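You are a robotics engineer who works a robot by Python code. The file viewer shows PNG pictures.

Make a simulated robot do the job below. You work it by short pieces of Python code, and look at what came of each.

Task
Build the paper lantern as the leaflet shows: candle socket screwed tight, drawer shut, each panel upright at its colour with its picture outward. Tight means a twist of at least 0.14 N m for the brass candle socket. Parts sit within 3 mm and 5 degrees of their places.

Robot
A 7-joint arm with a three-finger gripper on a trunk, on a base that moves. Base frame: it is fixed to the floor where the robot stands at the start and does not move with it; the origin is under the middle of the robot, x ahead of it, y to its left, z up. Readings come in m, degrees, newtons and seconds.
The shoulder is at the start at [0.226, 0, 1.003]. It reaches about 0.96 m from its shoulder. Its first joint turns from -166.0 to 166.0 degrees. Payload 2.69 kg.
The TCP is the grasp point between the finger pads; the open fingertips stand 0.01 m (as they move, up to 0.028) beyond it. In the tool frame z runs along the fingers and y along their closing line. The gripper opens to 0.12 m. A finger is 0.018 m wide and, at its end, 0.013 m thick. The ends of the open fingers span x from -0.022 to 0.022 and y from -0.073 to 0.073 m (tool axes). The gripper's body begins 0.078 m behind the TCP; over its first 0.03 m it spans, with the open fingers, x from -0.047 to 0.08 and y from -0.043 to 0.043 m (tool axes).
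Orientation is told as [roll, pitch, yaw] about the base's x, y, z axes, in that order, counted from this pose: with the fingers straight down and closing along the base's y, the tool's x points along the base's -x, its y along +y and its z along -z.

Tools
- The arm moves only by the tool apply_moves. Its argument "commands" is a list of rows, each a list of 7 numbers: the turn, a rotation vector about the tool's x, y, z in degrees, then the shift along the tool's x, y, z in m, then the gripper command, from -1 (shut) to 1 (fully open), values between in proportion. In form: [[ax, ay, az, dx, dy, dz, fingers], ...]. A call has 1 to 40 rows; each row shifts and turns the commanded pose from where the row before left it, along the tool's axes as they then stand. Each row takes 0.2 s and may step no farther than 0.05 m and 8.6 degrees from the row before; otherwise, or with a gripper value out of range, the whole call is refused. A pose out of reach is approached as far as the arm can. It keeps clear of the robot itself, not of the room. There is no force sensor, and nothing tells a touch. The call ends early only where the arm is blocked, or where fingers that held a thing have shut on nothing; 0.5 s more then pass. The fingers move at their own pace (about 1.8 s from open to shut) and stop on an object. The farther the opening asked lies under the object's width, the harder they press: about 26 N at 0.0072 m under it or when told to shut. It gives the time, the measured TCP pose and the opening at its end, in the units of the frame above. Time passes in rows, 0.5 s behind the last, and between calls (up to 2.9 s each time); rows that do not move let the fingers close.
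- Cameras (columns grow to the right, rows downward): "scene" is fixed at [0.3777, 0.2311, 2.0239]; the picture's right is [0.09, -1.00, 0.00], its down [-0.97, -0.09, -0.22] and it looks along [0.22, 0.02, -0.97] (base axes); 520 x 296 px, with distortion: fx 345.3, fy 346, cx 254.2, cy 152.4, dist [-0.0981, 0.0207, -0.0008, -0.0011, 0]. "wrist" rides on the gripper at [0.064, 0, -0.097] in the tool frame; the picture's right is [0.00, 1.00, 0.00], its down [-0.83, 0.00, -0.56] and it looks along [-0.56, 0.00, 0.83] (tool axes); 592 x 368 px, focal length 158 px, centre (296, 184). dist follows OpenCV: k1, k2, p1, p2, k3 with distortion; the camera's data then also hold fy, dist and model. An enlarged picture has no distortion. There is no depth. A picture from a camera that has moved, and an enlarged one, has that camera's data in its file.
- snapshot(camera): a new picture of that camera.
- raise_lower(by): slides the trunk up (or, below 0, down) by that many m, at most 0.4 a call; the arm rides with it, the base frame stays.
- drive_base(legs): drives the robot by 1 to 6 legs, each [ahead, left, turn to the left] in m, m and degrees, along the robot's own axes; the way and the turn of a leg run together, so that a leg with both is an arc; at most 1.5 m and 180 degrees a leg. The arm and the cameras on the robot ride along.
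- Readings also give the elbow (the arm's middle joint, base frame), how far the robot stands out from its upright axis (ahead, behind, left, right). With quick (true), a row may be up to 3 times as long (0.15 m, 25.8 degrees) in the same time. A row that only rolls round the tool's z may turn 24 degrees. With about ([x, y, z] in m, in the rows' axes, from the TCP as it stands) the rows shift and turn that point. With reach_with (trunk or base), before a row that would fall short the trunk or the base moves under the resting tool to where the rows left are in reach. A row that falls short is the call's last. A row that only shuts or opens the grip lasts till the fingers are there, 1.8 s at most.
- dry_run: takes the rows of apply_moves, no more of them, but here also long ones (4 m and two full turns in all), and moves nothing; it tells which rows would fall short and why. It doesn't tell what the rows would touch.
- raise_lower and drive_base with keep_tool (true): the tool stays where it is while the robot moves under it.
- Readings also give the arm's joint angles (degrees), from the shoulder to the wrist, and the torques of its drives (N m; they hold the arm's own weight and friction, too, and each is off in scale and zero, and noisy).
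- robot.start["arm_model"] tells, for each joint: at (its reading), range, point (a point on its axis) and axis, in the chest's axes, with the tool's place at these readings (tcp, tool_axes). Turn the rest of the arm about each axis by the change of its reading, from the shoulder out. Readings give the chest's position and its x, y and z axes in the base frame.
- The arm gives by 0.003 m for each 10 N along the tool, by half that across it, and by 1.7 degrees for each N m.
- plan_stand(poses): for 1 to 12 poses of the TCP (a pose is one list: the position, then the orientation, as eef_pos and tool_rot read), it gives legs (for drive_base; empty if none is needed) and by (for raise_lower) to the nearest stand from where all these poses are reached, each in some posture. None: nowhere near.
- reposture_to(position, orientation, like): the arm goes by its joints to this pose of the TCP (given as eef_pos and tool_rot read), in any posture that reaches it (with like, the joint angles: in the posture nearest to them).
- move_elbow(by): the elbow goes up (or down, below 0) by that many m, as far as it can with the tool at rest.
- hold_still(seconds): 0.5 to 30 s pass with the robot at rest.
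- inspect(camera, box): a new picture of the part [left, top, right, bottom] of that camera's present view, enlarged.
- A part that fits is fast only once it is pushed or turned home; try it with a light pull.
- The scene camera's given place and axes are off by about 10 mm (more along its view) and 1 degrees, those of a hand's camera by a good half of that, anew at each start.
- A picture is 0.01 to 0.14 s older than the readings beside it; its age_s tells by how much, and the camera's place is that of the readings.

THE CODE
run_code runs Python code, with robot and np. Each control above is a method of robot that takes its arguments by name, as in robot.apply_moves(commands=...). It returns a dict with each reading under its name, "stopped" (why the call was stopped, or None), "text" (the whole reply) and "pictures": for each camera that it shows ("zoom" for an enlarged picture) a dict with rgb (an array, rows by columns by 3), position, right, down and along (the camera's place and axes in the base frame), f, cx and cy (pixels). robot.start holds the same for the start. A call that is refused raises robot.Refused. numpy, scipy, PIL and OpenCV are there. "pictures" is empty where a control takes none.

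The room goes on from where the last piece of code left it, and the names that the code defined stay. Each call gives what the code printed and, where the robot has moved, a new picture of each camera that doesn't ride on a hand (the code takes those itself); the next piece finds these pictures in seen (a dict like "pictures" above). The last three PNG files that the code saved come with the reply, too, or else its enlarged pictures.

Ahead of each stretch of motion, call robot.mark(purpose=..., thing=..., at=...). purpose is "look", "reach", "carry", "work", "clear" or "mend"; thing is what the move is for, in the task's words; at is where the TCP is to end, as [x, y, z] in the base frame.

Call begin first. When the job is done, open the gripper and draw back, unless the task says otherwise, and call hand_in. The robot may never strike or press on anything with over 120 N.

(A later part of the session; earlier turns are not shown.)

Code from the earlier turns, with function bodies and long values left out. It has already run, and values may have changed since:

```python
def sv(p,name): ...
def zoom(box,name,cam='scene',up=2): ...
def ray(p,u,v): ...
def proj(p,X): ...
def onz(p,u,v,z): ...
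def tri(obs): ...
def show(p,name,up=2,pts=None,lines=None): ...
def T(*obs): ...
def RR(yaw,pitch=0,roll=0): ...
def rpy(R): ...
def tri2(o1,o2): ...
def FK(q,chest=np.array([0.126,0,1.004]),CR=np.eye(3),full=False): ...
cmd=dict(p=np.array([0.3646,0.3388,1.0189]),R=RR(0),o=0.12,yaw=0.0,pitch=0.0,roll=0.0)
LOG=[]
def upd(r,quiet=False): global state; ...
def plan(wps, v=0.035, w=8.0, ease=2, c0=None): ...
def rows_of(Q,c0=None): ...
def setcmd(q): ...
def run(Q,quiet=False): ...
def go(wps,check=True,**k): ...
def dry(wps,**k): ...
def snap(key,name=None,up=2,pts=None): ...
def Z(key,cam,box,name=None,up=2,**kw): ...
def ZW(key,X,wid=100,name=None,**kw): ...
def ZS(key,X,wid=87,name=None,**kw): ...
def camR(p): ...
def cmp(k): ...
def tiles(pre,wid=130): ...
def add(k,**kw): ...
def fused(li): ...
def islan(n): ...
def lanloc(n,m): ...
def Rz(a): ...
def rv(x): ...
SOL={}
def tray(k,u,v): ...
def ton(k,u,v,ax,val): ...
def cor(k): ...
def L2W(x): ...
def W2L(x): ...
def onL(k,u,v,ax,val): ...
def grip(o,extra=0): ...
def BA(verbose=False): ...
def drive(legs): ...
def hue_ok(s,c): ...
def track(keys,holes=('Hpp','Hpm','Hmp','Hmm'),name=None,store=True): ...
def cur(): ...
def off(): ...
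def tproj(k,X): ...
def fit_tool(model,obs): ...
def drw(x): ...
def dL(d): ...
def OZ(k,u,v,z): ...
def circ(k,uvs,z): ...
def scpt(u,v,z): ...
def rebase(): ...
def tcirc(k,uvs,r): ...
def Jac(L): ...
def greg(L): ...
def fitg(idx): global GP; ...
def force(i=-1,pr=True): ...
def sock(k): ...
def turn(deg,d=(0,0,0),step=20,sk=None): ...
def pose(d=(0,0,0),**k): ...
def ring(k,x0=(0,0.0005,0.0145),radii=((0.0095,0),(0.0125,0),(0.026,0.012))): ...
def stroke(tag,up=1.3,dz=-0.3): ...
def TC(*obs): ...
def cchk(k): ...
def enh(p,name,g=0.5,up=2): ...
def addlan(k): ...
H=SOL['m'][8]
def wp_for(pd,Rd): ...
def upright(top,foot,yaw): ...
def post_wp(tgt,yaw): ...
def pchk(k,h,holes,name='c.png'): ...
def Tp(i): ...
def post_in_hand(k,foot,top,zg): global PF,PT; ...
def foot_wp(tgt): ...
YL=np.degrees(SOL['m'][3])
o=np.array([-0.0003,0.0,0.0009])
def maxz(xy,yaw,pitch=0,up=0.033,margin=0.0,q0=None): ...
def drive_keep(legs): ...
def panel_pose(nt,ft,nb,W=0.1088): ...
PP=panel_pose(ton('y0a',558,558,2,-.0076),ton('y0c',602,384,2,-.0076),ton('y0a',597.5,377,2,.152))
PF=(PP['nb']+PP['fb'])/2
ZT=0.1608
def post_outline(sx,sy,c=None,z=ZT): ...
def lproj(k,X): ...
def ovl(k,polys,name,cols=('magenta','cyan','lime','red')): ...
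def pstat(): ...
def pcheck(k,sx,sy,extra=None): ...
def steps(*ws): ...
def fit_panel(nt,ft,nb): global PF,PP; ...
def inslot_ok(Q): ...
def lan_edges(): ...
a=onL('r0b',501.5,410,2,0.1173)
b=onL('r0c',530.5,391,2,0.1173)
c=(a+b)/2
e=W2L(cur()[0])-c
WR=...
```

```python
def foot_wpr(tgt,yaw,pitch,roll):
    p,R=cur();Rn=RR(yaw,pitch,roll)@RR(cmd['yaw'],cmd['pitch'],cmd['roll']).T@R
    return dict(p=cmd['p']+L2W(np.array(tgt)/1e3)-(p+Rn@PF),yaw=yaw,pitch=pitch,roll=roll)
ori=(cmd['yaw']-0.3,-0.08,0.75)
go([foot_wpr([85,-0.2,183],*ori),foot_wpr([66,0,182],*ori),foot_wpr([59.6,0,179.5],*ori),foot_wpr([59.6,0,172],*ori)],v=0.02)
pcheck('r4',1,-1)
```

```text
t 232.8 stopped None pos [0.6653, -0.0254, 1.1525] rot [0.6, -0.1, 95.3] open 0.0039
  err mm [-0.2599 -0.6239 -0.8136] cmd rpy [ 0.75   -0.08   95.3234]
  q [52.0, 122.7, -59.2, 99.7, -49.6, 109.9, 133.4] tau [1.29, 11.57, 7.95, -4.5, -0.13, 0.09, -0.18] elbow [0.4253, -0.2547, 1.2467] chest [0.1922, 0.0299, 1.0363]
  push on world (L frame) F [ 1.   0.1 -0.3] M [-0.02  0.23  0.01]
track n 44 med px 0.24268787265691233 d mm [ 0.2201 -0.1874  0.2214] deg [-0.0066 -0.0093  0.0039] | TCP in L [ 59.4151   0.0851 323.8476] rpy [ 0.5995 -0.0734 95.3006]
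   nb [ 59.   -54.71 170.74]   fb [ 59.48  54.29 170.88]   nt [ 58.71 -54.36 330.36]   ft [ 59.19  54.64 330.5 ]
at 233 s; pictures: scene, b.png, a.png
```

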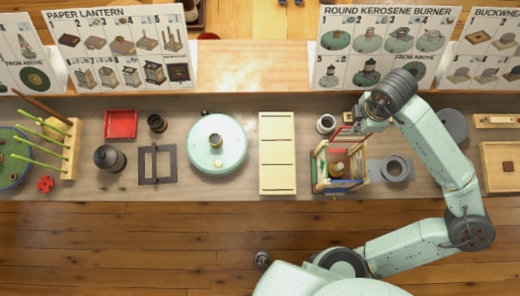

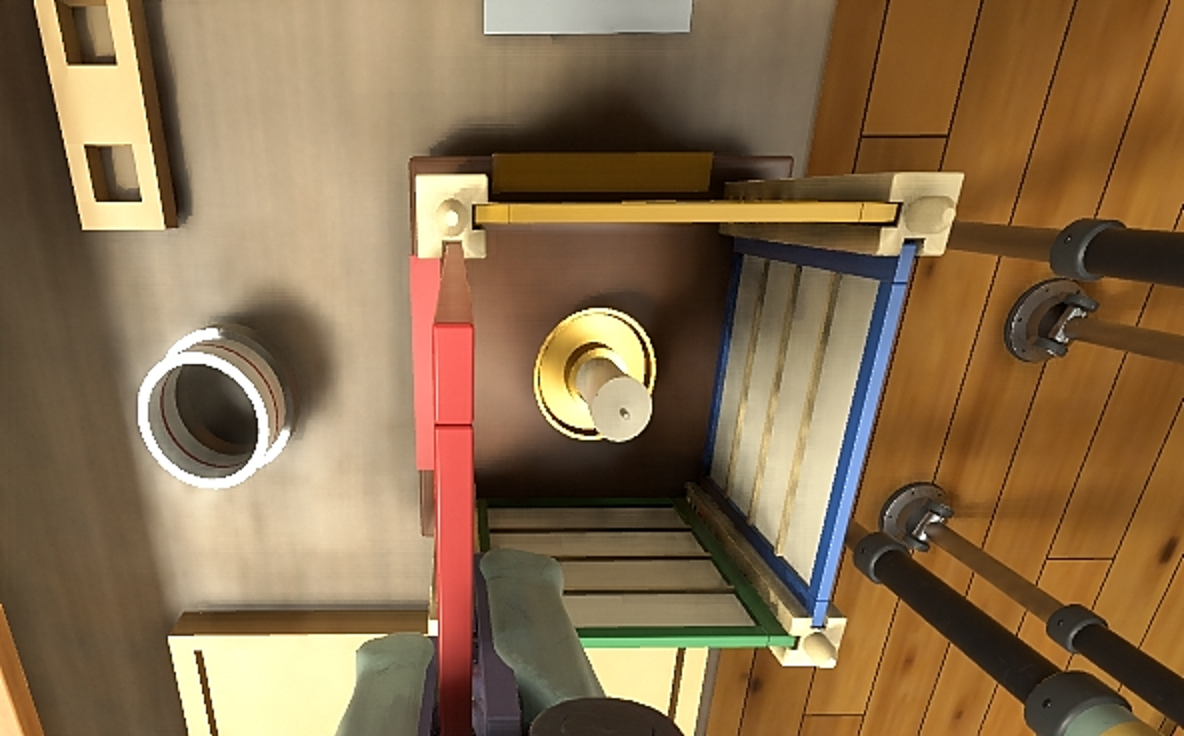

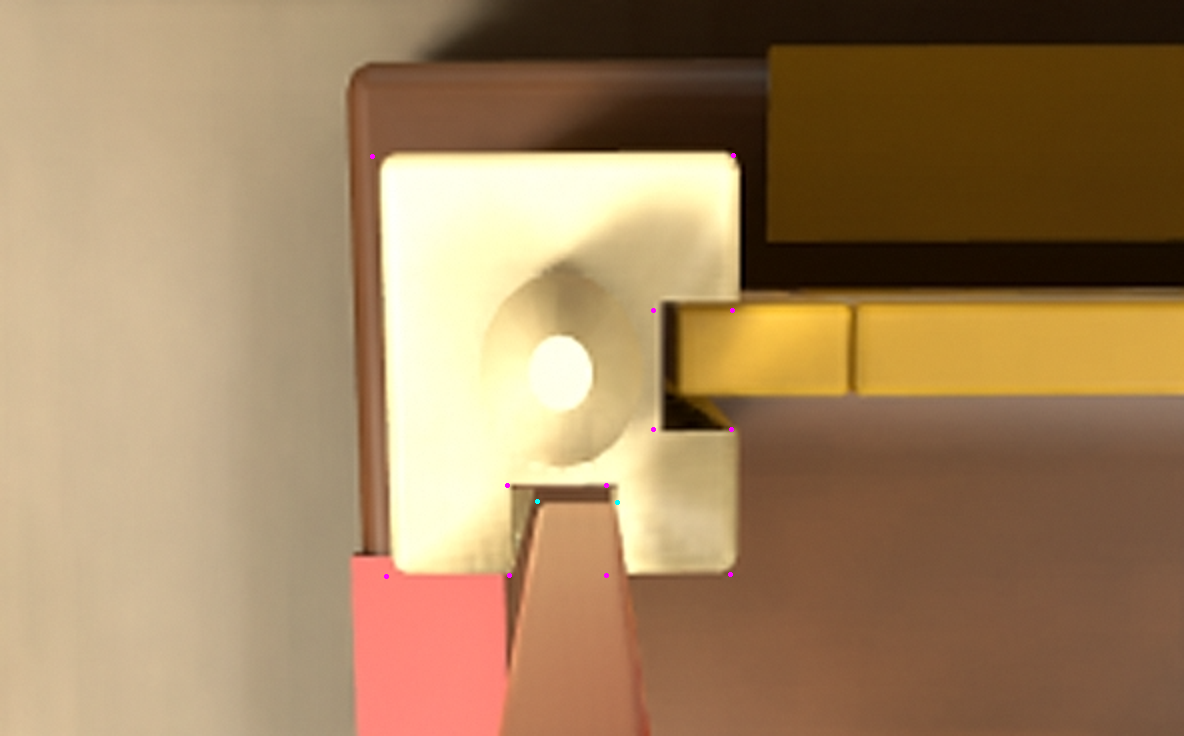

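```python
steps(foot_wp([59.7,-0.1,167.5]),foot_wp([59.7,-0.1,165]),foot_wp([59.7,-0.1,162.7]))
pcheck('r5',1,-1)
```

```text
t 233.6 stopped None pos [0.6666, -0.0255, 1.1449] rot [0.6, 0.0, 95.3] open 0.0039
  err mm [ 0.5957 -0.8802 -0.3004] cmd rpy [ 0.75   -0.08   95.3234]
  q [52.2, 122.2, -59.7, 100.6, -50.1, 109.2, 133.5] tau [1.53, 11.15, 7.96, -4.37, -0.1, 0.03, -0.14] elbow [0.4265, -0.258, 1.2437] chest [0.1922, 0.0298, 1.0363]
  push on world (L frame) F [ 0.3 -0.3 -1.3] M [ 0.15  0.05 -0.03]
track n 32 med px 0.17067369798858628 d mm [0.4383 0.0731 0.2118] deg [ 0.0045 -0.0158 -0.0002] | TCP in L [ 60.2692  -0.2974 316.2905] rpy [ 0.5588 -0.0274 95.2937]
   nb [ 59.96 -55.22 163.23]   fb [ 60.45  53.78 163.28]   nt [ 59.55 -54.74 322.84]   ft [ 60.05  54.26 322.89]
at 234 s; pictures: scene, b.png, a.png
```

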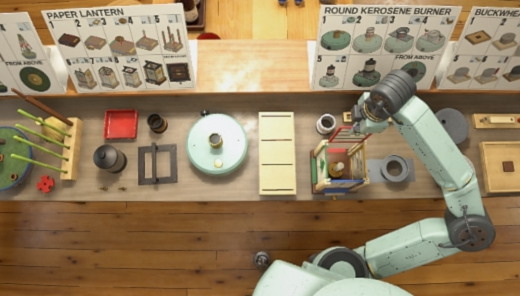

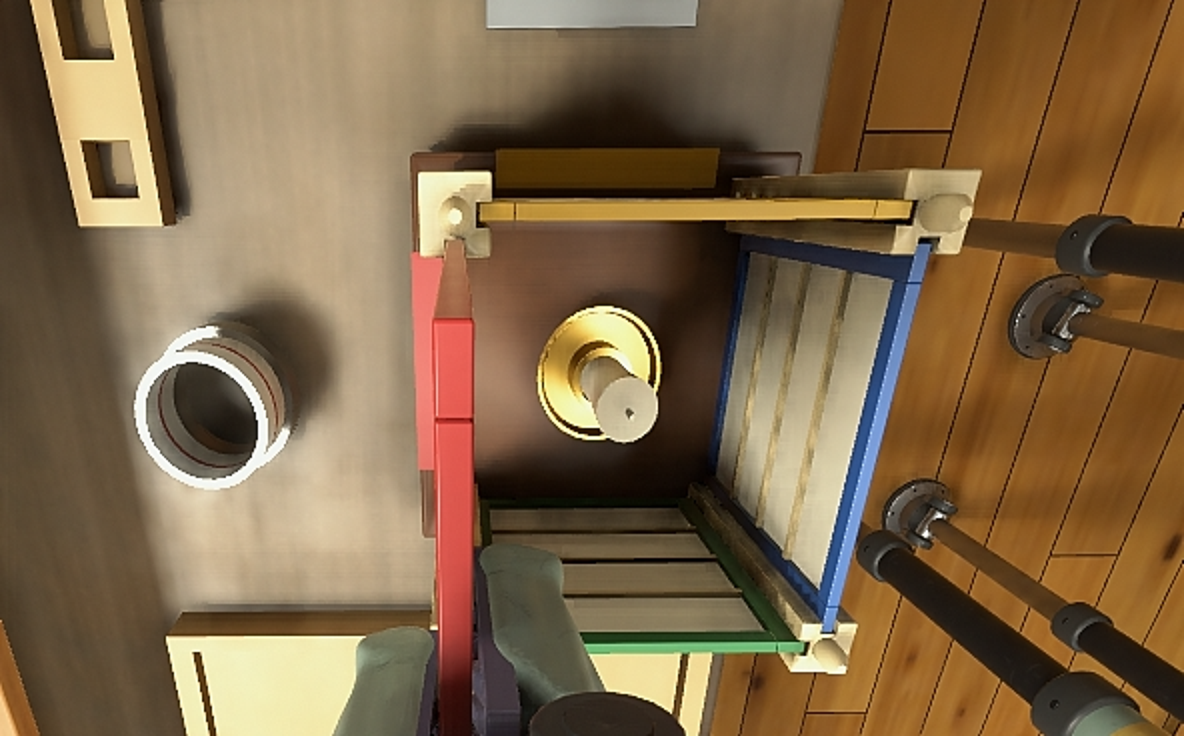

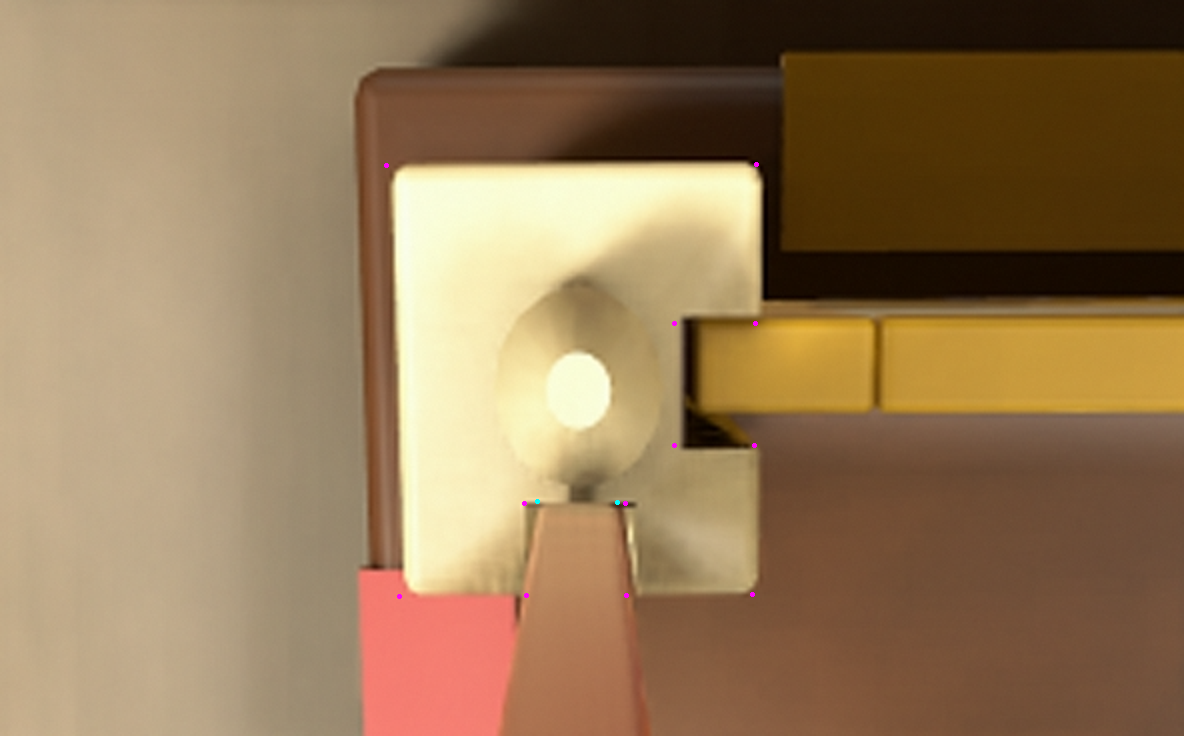

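```python
steps(foot_wp([60.2,-0.4,162.2]),foot_wp([60.2,-0.4,160.5]),foot_wp([60.2,-0.4,157.3]))
pcheck('r6',1,-1);ZW('r6b',tproj('r6',[0.0545,0,0.152])/2,60,'c.png')
```

```text
t 234.6 stopped None pos [0.667, -0.0263, 1.1392] rot [0.6, -0.1, 95.3] open 0.0039
  err mm [ 1.0313 -1.9962 -0.0442] cmd rpy [ 0.75   -0.08   95.3234]
  q [51.9, 121.2, -59.6, 101.5, -50.7, 109.0, 134.2] tau [1.85, 11.97, 7.95, -4.1, -0.03, -0.02, -0.13] elbow [0.4318, -0.2621, 1.237] chest [0.1923, 0.0297, 1.0361]
  push on world (L frame) F [-0.6 -0.  -1.5] M [ 0.13 -0.11 -0.04]
track n 33 med px 0.1695672884161418 d mm [ 0.1068 -0.0597  0.1965] deg [-0.0009 -0.0044 -0.0022] | TCP in L [ 60.3728   0.3283 310.4259] rpy [ 0.5508 -0.1372 95.3498]
   nb [ 60.14 -54.3  157.26]   fb [ 60.53  54.7  157.52]   nt [ 59.71 -54.13 316.87]   ft [ 60.09  54.87 317.13]
at 235 s; pictures: scene, b.png, a.png, c.png
```

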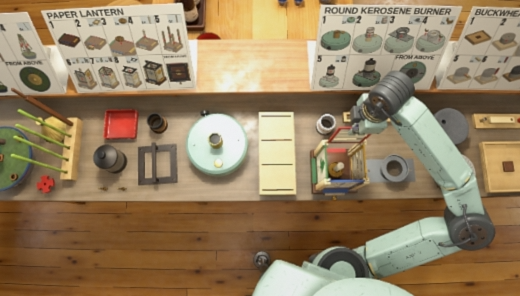

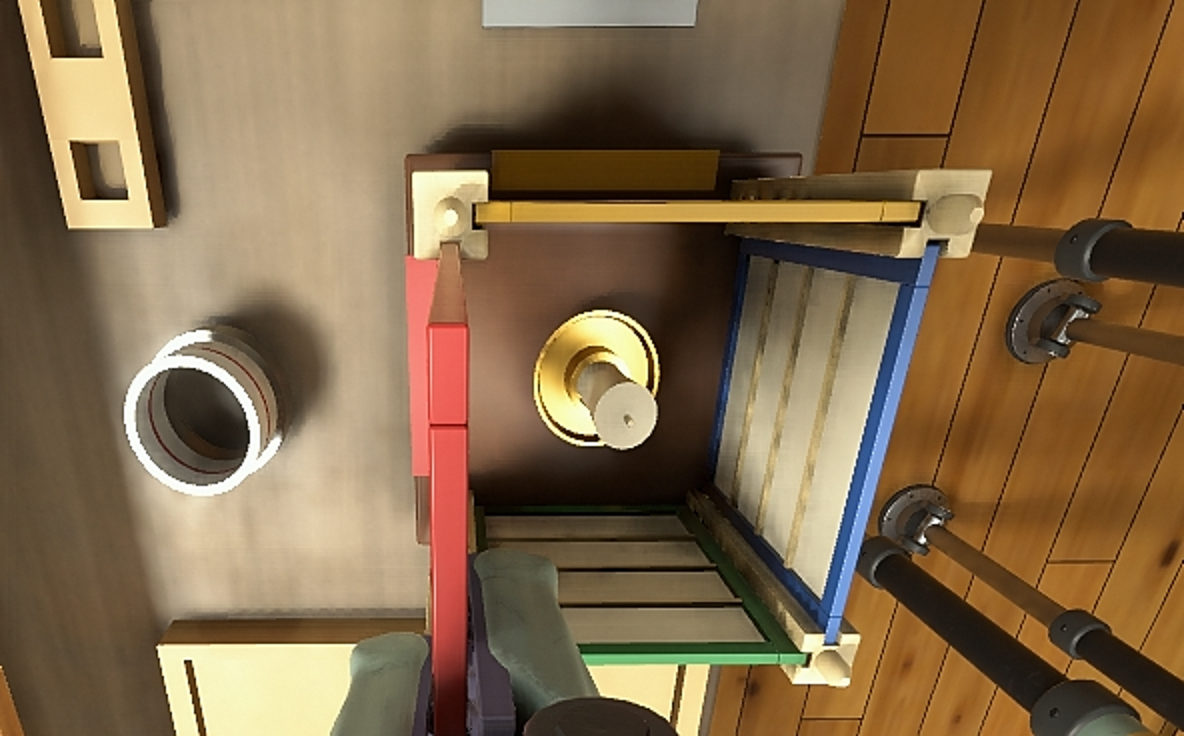

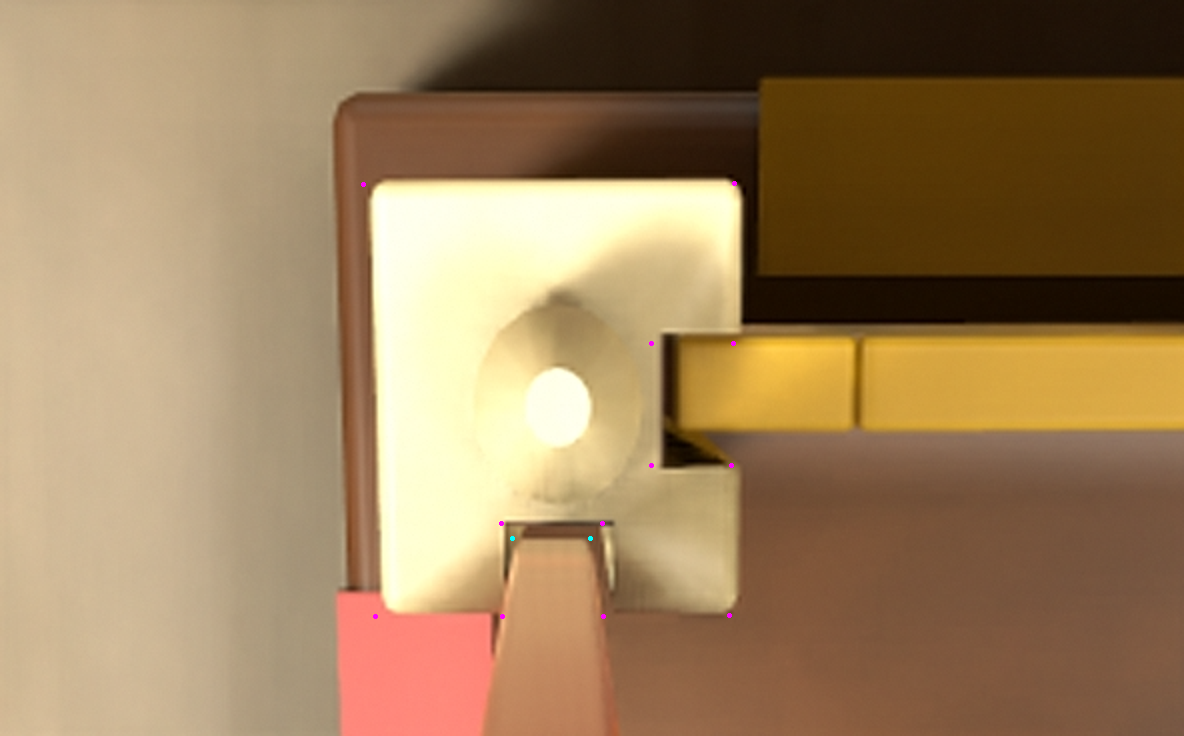

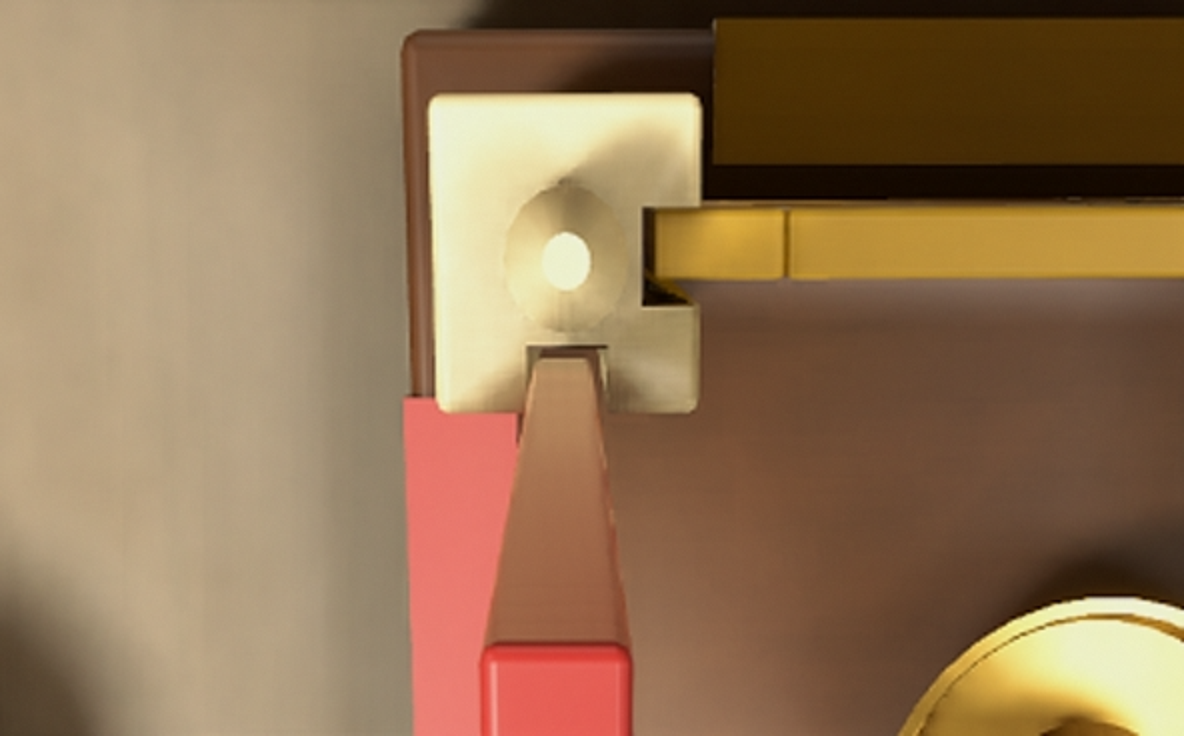

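```python
w2=foot_wp([60.1,0.1,4]);w2['yaw']=cmd['yaw']+0.15
go([foot_wp([60.15,0.15,147]),w2],v=0.016)
w=force();snap('r7');ZW('r7t',L2W([0,0,0]),240);track(['r7t'],holes=());pstat()
if np.linalg.norm(w[:3])<6:
    p,R=cur();f=W2L(p+R@PF)*1e3;t=(f[:2]+[60,0])/2
    steps(foot_wp([*t,1]),foot_wp([*t,-1.5]))
    force();snap('r8');ZW('r8t',L2W([0,0,0]),240,'a.png');track(['r8t'],holes=());pstat()
    ZW('r8b',tproj('r8',PP['nt'])/2,60,'c.png');print(tproj('r8b',PP['nt']))
```

```text
t 237.3 stopped None pos [0.6681, -0.0273, 0.9856] rot [0.6, -0.1, 95.3] open 0.0039
  err mm [ 2.3515 -2.8732 -0.2531] cmd rpy [ 0.75   -0.08   95.4734]
  q [54.3, 111.5, -71.7, 119.1, -61.9, 94.8, 138.6] tau [1.85, 11.57, 8.87, -3.34, -0.15, 0.01, -0.21] elbow [0.4326, -0.2945, 1.1795] chest [0.1912, 0.0295, 1.0344]
  push on world (L frame) F [-0.3 -0.8 -1.5] M [ 0.22 -0.14  0.04]
track n 41 med px 0.28619565677384007 d mm [-0.2737  0.1796  0.4403] deg [0.0042 0.0042 0.0045] | TCP in L [ 60.8908  -0.1355 157.6396] rpy [ 0.6317 -0.0991 95.2926]
   nb [ 60.38 -54.86   4.51]   fb [60.88 54.14  4.7 ]   nt [ 60.18 -54.59 164.12]   ft [ 60.68  54.41 164.31]
t 238.0 stopped None pos [0.6651, -0.0264, 0.9818] rot [0.5, -0.1, 95.3] open 0.0039
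  err mm [-0.3161 -2.123   2.0519] cmd rpy [ 0.75   -0.08   95.4734]
  q [54.5, 111.2, -72.1, 119.7, -62.4, 94.3, 138.7] tau [0.88, 11.21, 8.25, -3.19, 0.08, -0.11, -0.2] elbow [0.437, -0.2966, 1.1758] chest [0.191, 0.0294, 1.0345]
  push on world (L frame) F [ 1.6  1.  -2.9] M [0.05 0.4  0.03]
track n 41 med px 0.10130999922572474 d mm [ 0.2268  0.3251 -0.0137] deg [ 0.0059 -0.0039  0.0104] | TCP in L [ 59.6726   0.0414 152.5529] rpy [ 0.5372 -0.1028 95.3667]
   nb [ 59.49 -54.68  -0.58]   fb [59.85 54.32 -0.38]   nt [ 59.02 -54.41 159.03]   ft [ 59.38  54.59 159.23]
[594.7559 362.992 ]
at 238 s; pictures: scene, a.png, c.png
```

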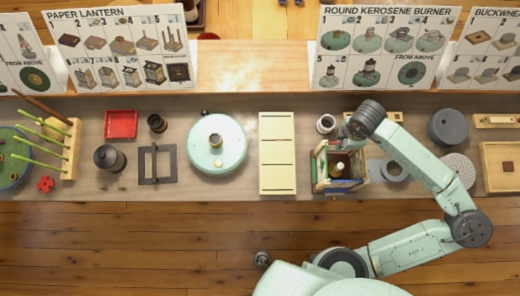

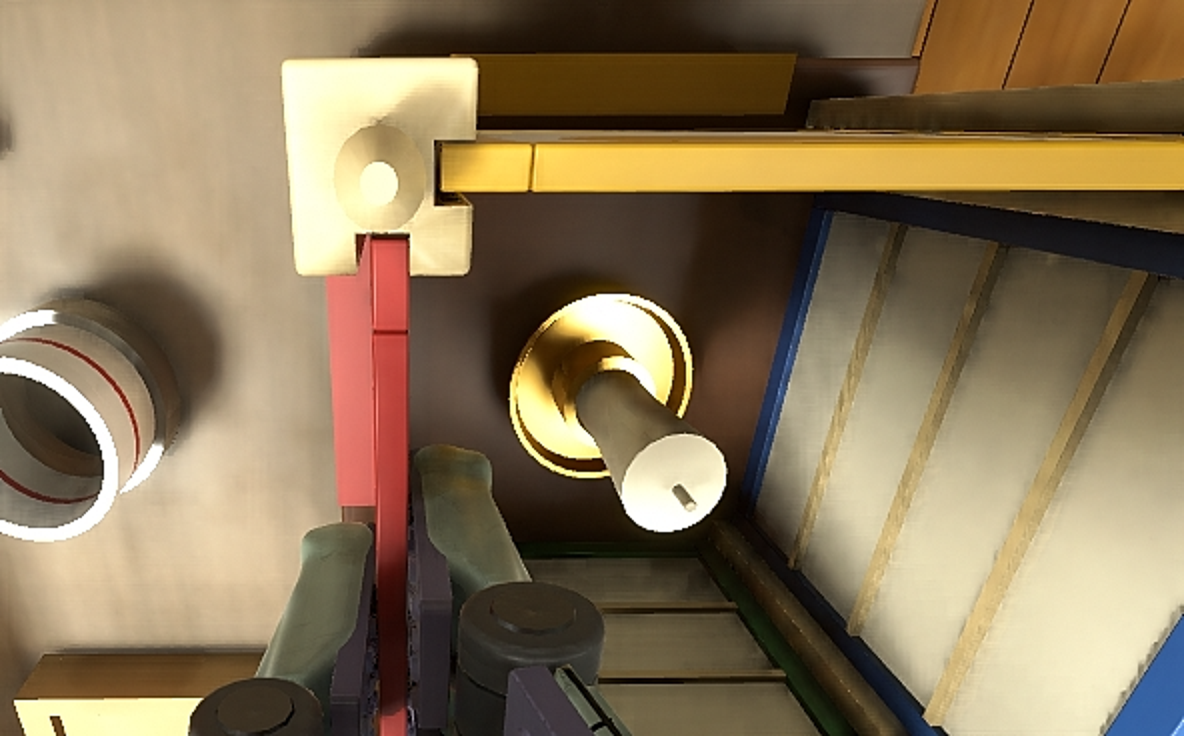

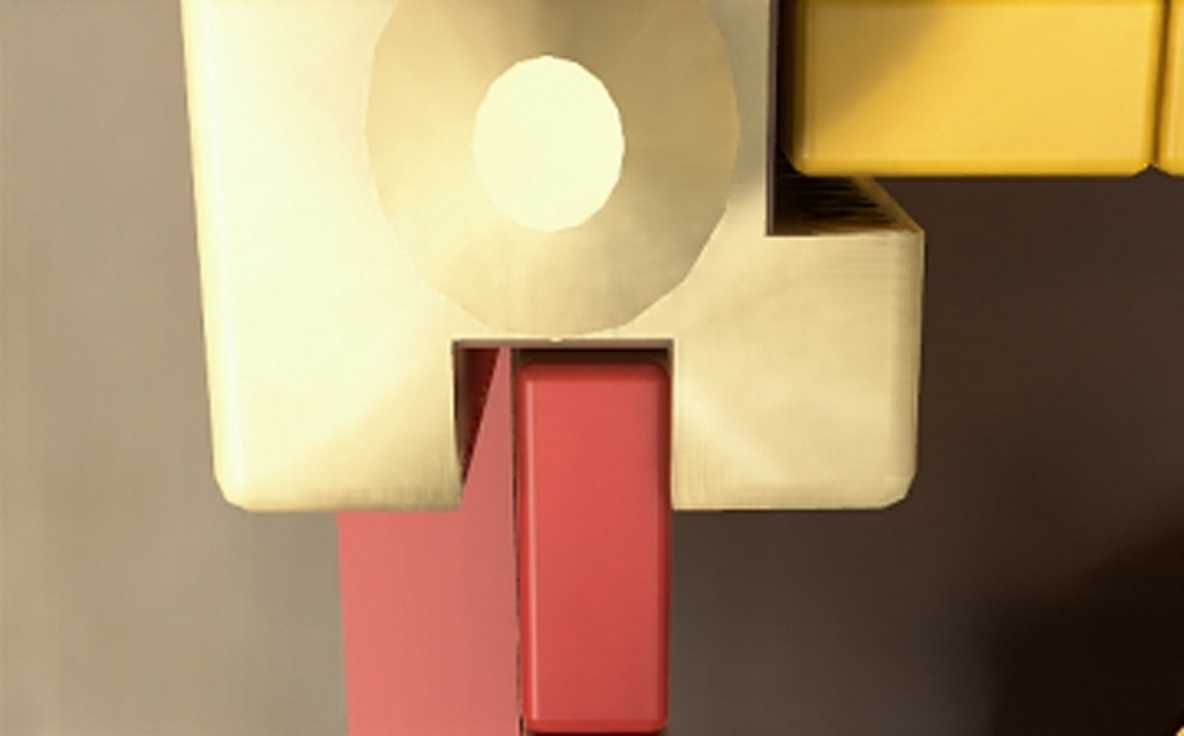

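```python
Z('lf8','scene',[130,45,200,90],'a.png')
ZS('fr',np.array([0.5783,0.6053,0.80]),90,'b.png')
print({k:np.round(v,4) for k,v in SOL['pts'].items() if k[:2] in('ha','th')})
FC=np.array([0.5783,0.6053,0.8373]);YF=-170.2
WF=[dict(p=cmd['p']+dL([0,0,52])),dict(p=L2W([0.058,0.03,0.24]),pitch=0,roll=0,yaw=YL-266),dict(p=np.array([0.615,0.3,1.07]),yaw=YL-220,o=0.032),dict(p=np.array([0.586,0.52,1.025]),yaw=YF-10),dict(p=FC+[0,-0.008,0.10],yaw=YF),dict(p=FC+[0,0,0.06])]
dry(WF+[dict(p=FC+[0,0,-0.008])])
```

```text
{'thFL': array([0.5091, 0.6542, 0.7918]), 'thFR': array([0.5296, 0.5363, 0.7921]), 'thBL': array([0.627 , 0.6746, 0.7922]), 'haFL': array([0.5074, 0.5997, 0.8378]), 'haFR': array([0.5097, 0.5875, 0.837 ]), 'haBL': array([0.6473, 0.6237, 0.8373]), 'haBR': array([0.6491, 0.6114, 0.8371])}
27 every row is in reach
at 238 s; pictures: scene, a.png, b.png
```

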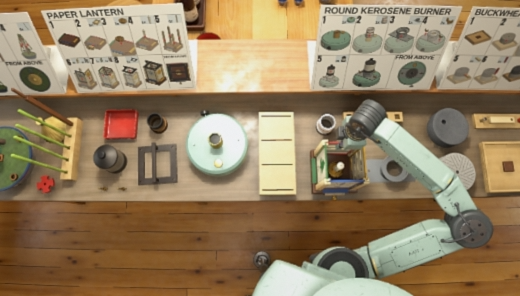

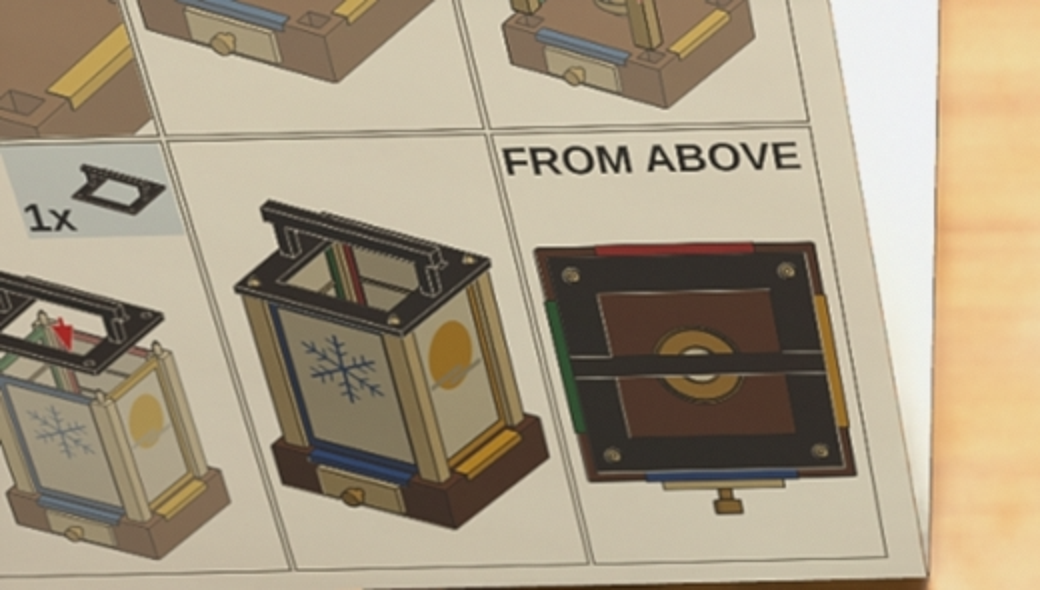

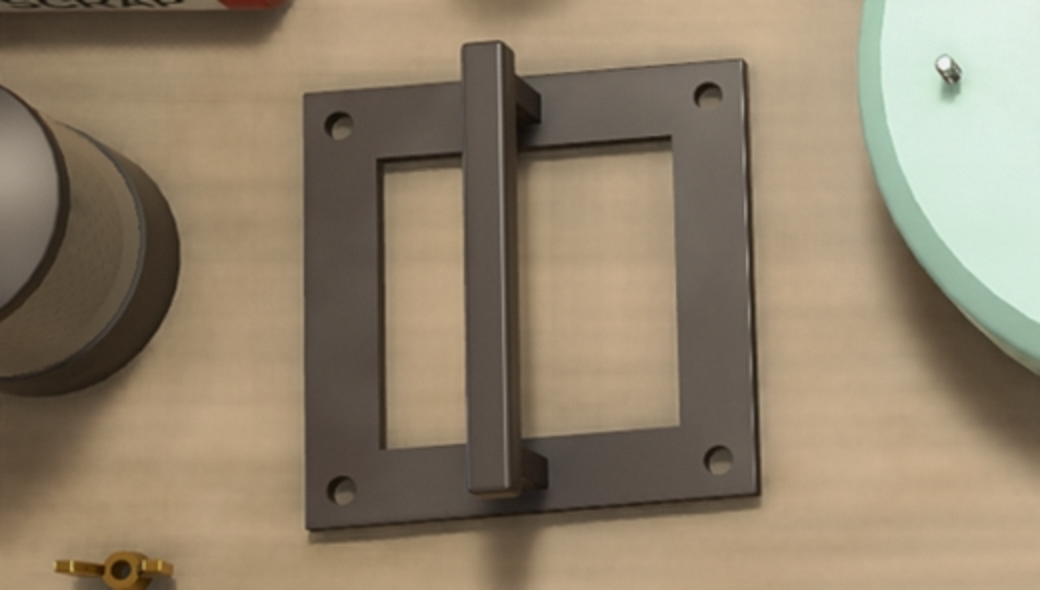

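```python
robot.mark(purpose='clear',thing='red panel',at=[float(x) for x in L2W([0.06,0,0.225])])
run(np.array([pose((0,0,1.0),o=0.022)]))
robot.mark(purpose='reach',thing='top frame',at=[float(x) for x in FC+[0,0,-0.007]])
WF[0]=dict(p=cmd['p']+dL([0,0,52]))
go(WF)
print(cur()[0],rpy(cur()[1]))
snap('f0','a.png');ZW('f0a',FC+[0,0,-0.03],260,'b.png');ZW('f0l',L2W([0,0,0.08]),120,'c.png')
```

```text
t 238.7 stopped None pos [0.665, -0.0263, 0.9816] rot [0.5, -0.1, 95.3] open 0.022
  err mm [-0.4161 -2.023   0.8519] cmd rpy [ 0.75   -0.08   95.4734]
  q [54.6, 111.2, -72.1, 119.8, -62.4, 94.3, 138.7] tau [1.37, 12.38, 9.09, -3.7, -0.08, 0.06, -0.16] elbow [0.437, -0.2966, 1.1758] chest [0.1912, 0.0295, 1.0344]
t 244.1 stopped None pos [0.5785, 0.6047, 0.8982] rot [-0.2, -0.1, -170.2] open 0.0327
  err mm [ 0.2 -0.6  0.9] cmd rpy [   0.     0.  -170.2]
  q [-52.7, 101.2, -93.6, 53.4, -78.8, 93.7, 80.8] tau [1.79, 23.06, 8.36, -0.88, -0.16, -0.04, -0.12] elbow [0.5461, 0.2444, 1.1049] chest [0.1925, 0.0293, 1.0348]
[0.5793 0.6041 0.898 ] [  -0.1599   -0.0716 -170.2139]
at 244 s; pictures: scene, a.png, b.png, c.png
```

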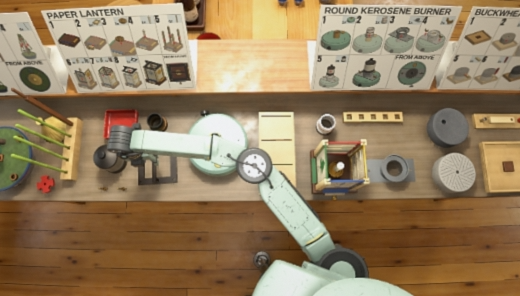

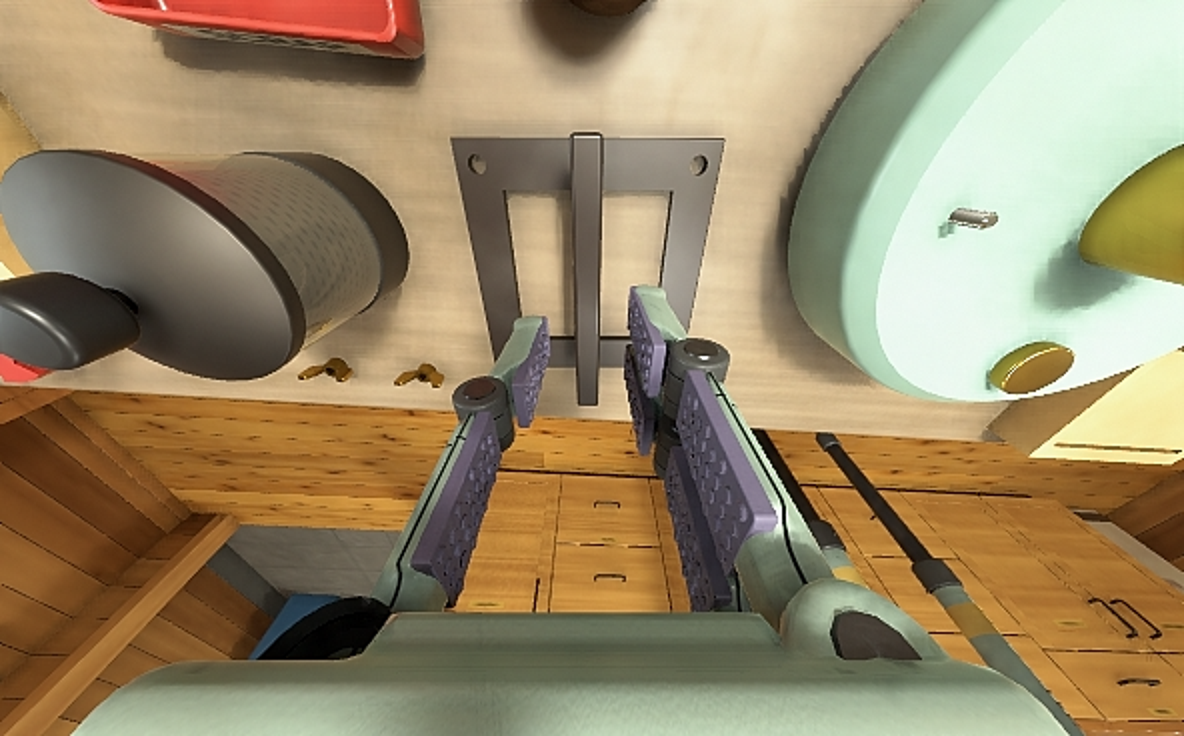

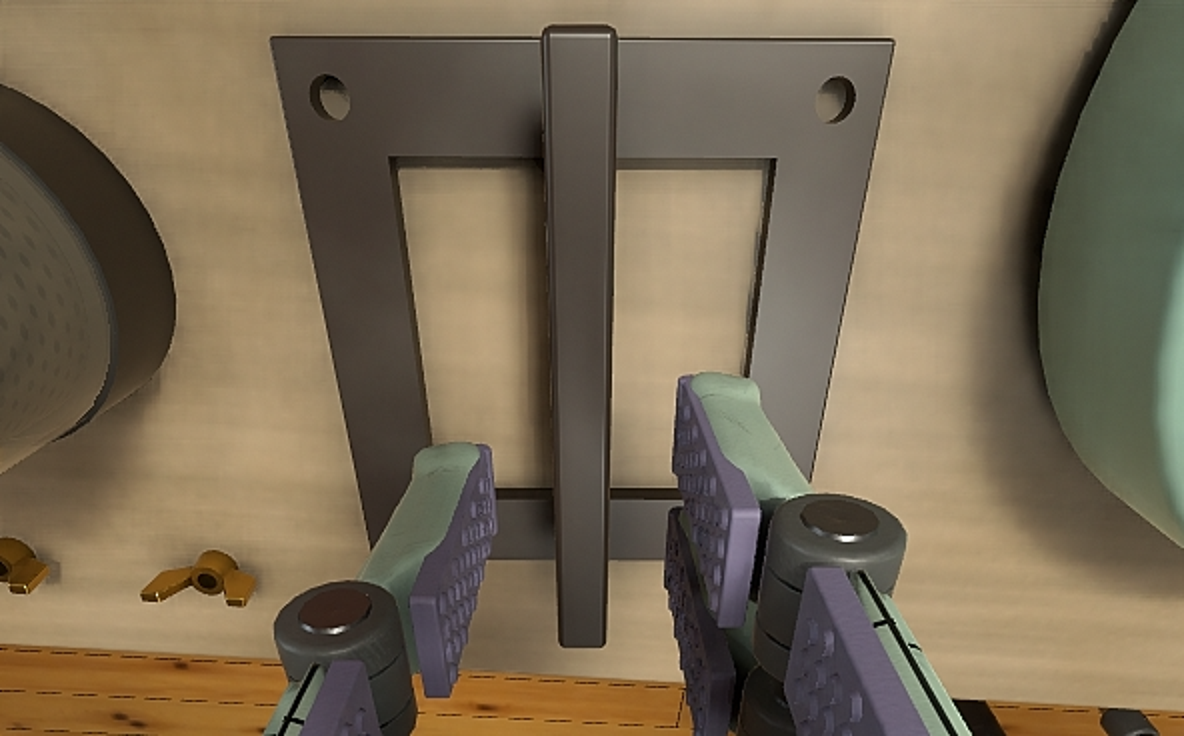

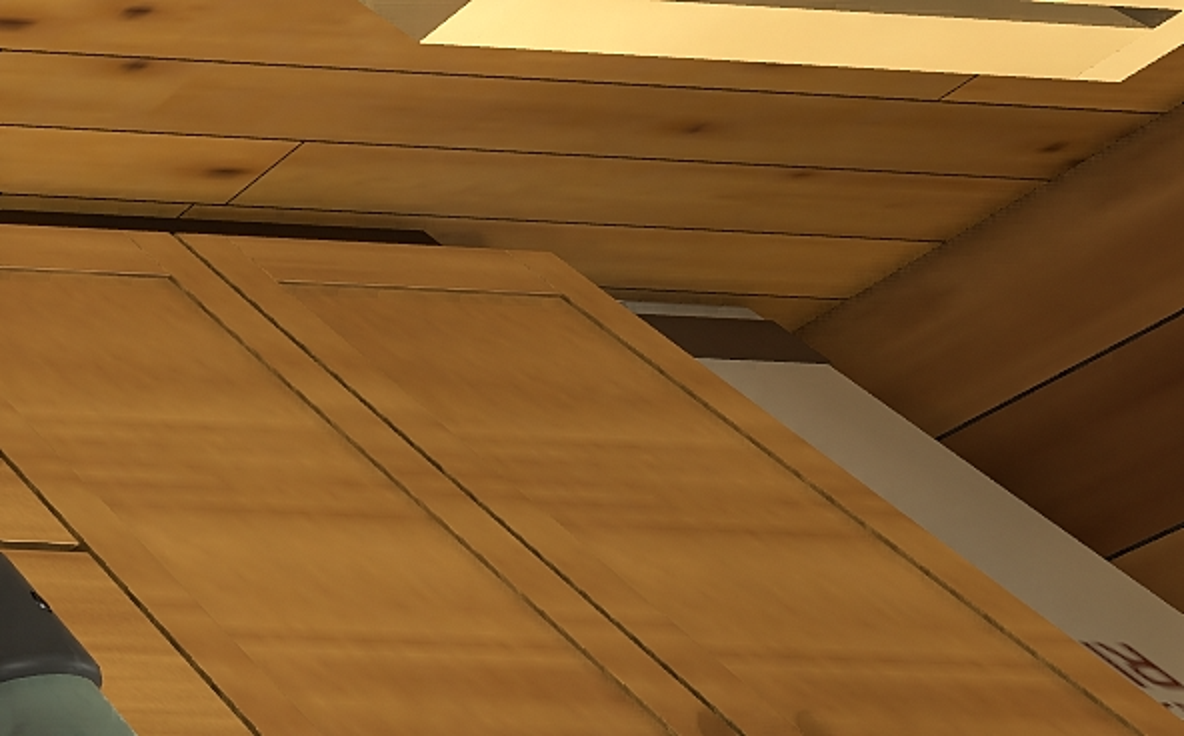

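```python
def onW(k,u,v,z): return L2W(onL(k,u,v,2,z-L2W([0,0,0])[2]))
p,R=cur()
def tl(X): return np.round(R.T@(X-p)*1e3,2)
hn=onW('f0a',580.5,25,0.8373);hf=onW('f0a',582.5,647,0.8373);print('handle',hn,hf,(hn+hf)/2,tl(hn),tl(hf),np.degrees(np.arctan2(*(hn-hf)[[1,0]])))
for n,(u,v) in dict(cl=(271,37),cr=(896,39.5),hl=(329.5,97),hr=(835.5,100),il=(389,156),ir=(777,158.5),far=(520,559),fin=(520,499)).items(): print(n,onW('f0a',u,v,0.792),tl(onW('f0a',u,v,0.792)))
ZW('f0b',(477/2,163/2),40,'a.png');ZW('f0c',(699/2,164/2),40,'b.png')
ZS('s_l',L2W([0,0,0.1]),130,'c.png')
```

```text
handle [0.6499 0.6171 0.8373] [0.5094 0.593  0.8373] [0.5797 0.605  0.8373] [72.19 -0.15 60.76] [-70.34  -0.4   60.97] 9.701050273904817
cl [0.6376 0.6872 0.792 ] [ 72.11 -71.2  106.22]
cr [0.6618 0.5469 0.792 ] [ 72.07  71.08 105.89]
hl [0.6282 0.6743 0.792 ] [ 60.66 -60.17 106.21]
hr [0.6484 0.5563 0.792 ] [ 60.44  59.53 105.93]
il [0.6183 0.6602 0.792 ] [ 48.5  -47.96 106.2 ]
ir [0.6344 0.5662 0.792 ] [ 48.28  47.46 105.98]
far [0.5057 0.6144 0.792 ] [-70.32 -21.99 106.32]
fin [0.5286 0.6171 0.792 ] [-47.29 -20.78 106.28]
at 244 s; pictures: a.png, b.png, c.png
```

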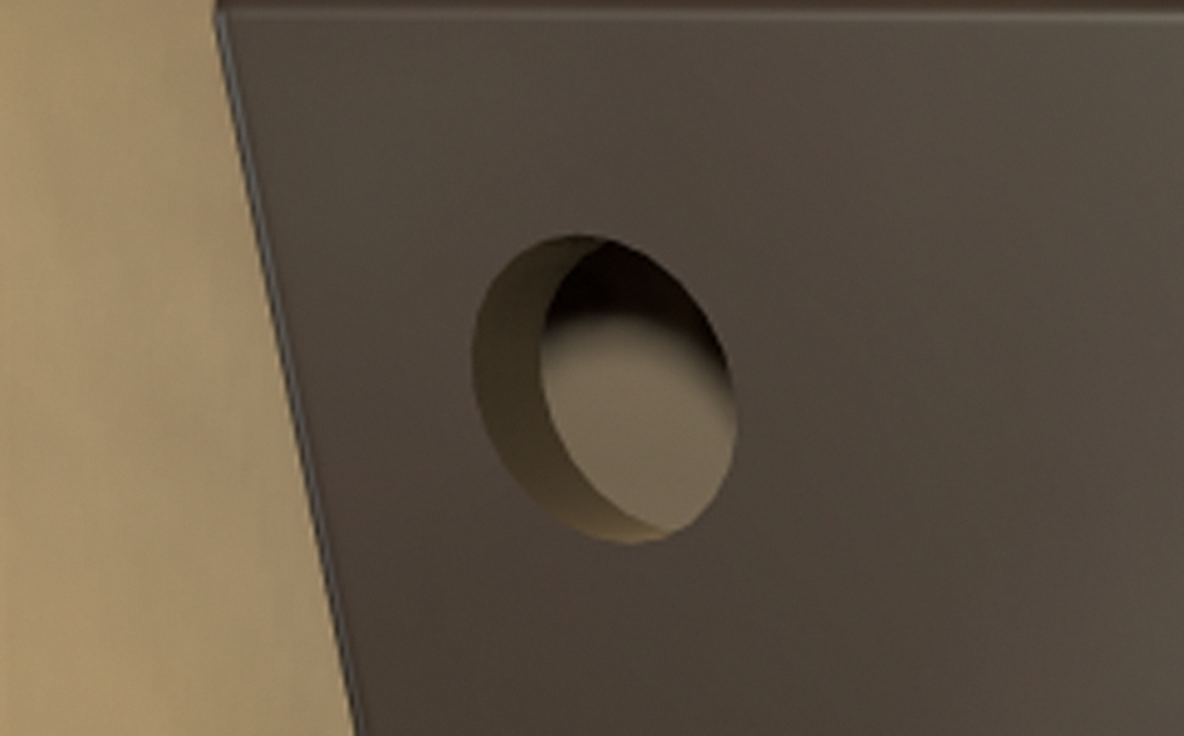

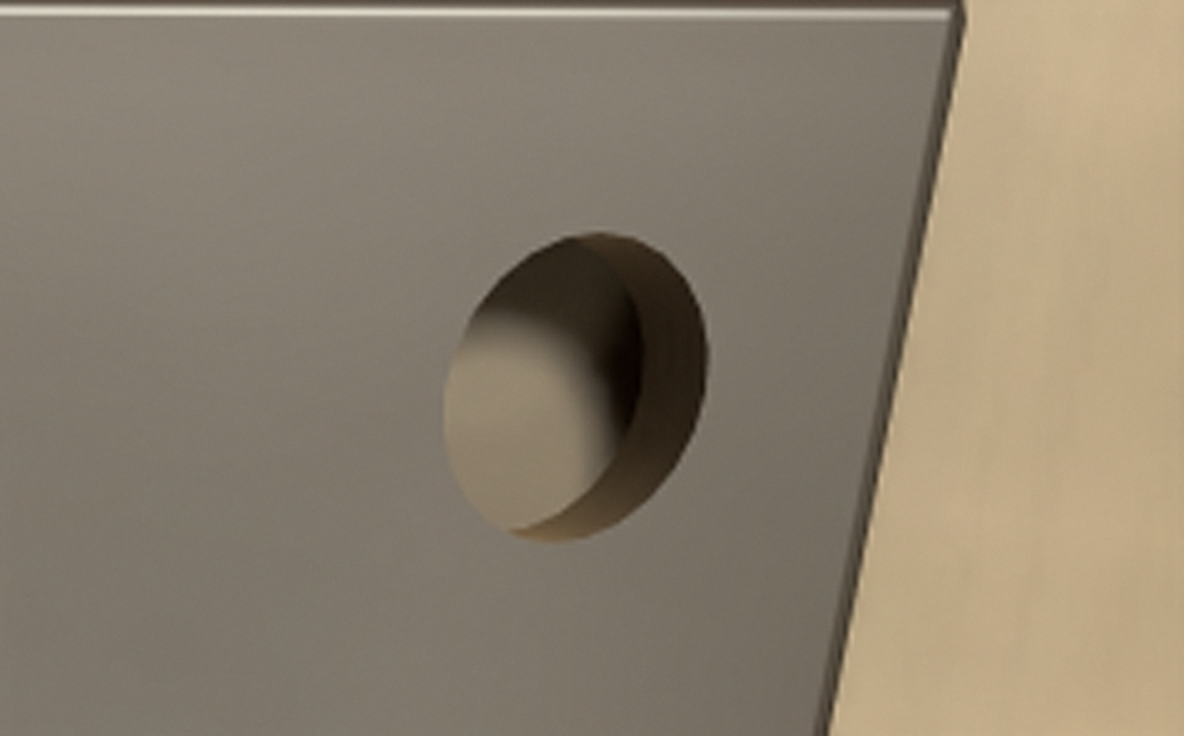

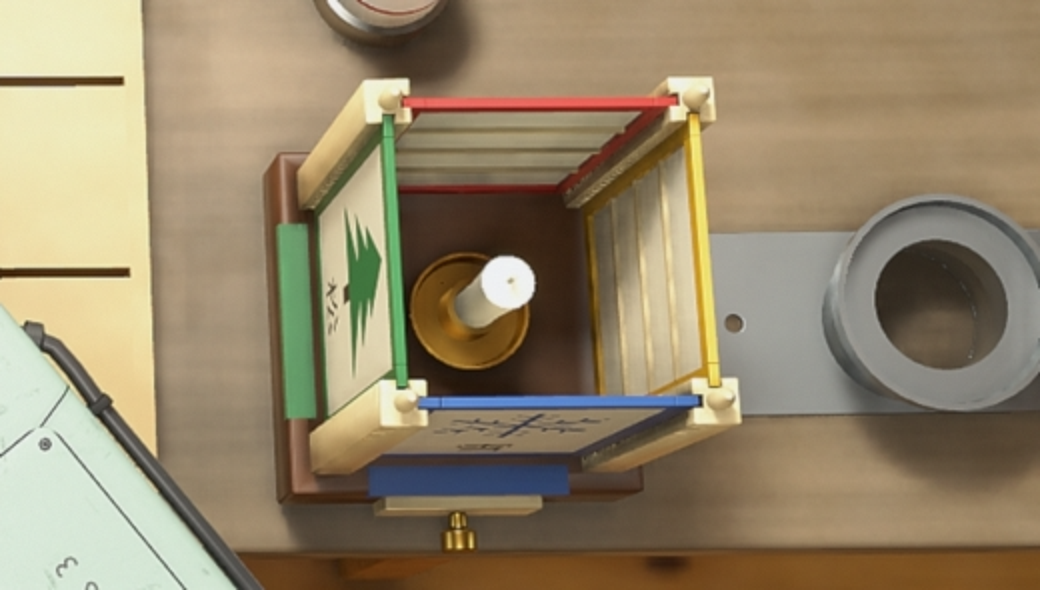

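```python
c=(hn+hf)/2;c[2]=0.833
go([dict(p=c+off()*0.7+o*0.3,yaw=YF-0.05,o=0.024)],v=0.02)
p,R=cur();print(p,rpy(R),tl(c))
if abs(tl(c)[1])<1.5:
    grip(0.0);force()
snap('f1');ZW('f1a',(296,150),400,'a.png')
WT=[dict(p=cmd['p']+[0,0,0.06]),dict(p=np.array([0.583,0.56,1.0])),dict(p=np.array([0.595,0.36,1.075]),yaw=YF+35),dict(p=L2W([0,0.04,0.25]),yaw=YL-93),dict(p=L2W([0,0,0.24]),yaw=YL-90)]
dry(WT+[dict(p=L2W([0,0,0.205]))])
```

```text
t 245.7 stopped None pos [0.578, 0.6025, 0.8323] rot [-0.1, -0.1, -170.2] open 0.0249
  err mm [-1.1412 -3.1102 -0.367 ] cmd rpy [   0.      0.   -170.25]
  q [-51.5, 96.5, -96.1, 56.7, -81.3, 88.4, 82.5] tau [1.36, 22.62, 8.71, -1.19, -0.11, 0.08, -0.2] elbow [0.5572, 0.2417, 1.074] chest [0.1925, 0.0293, 1.0348]
[0.5787 0.6026 0.8324] [  -0.0982   -0.001  -170.2517] [ 1.33 -2.27 -0.63]
26 every row is in reach
at 246 s; pictures: scene, a.png
```

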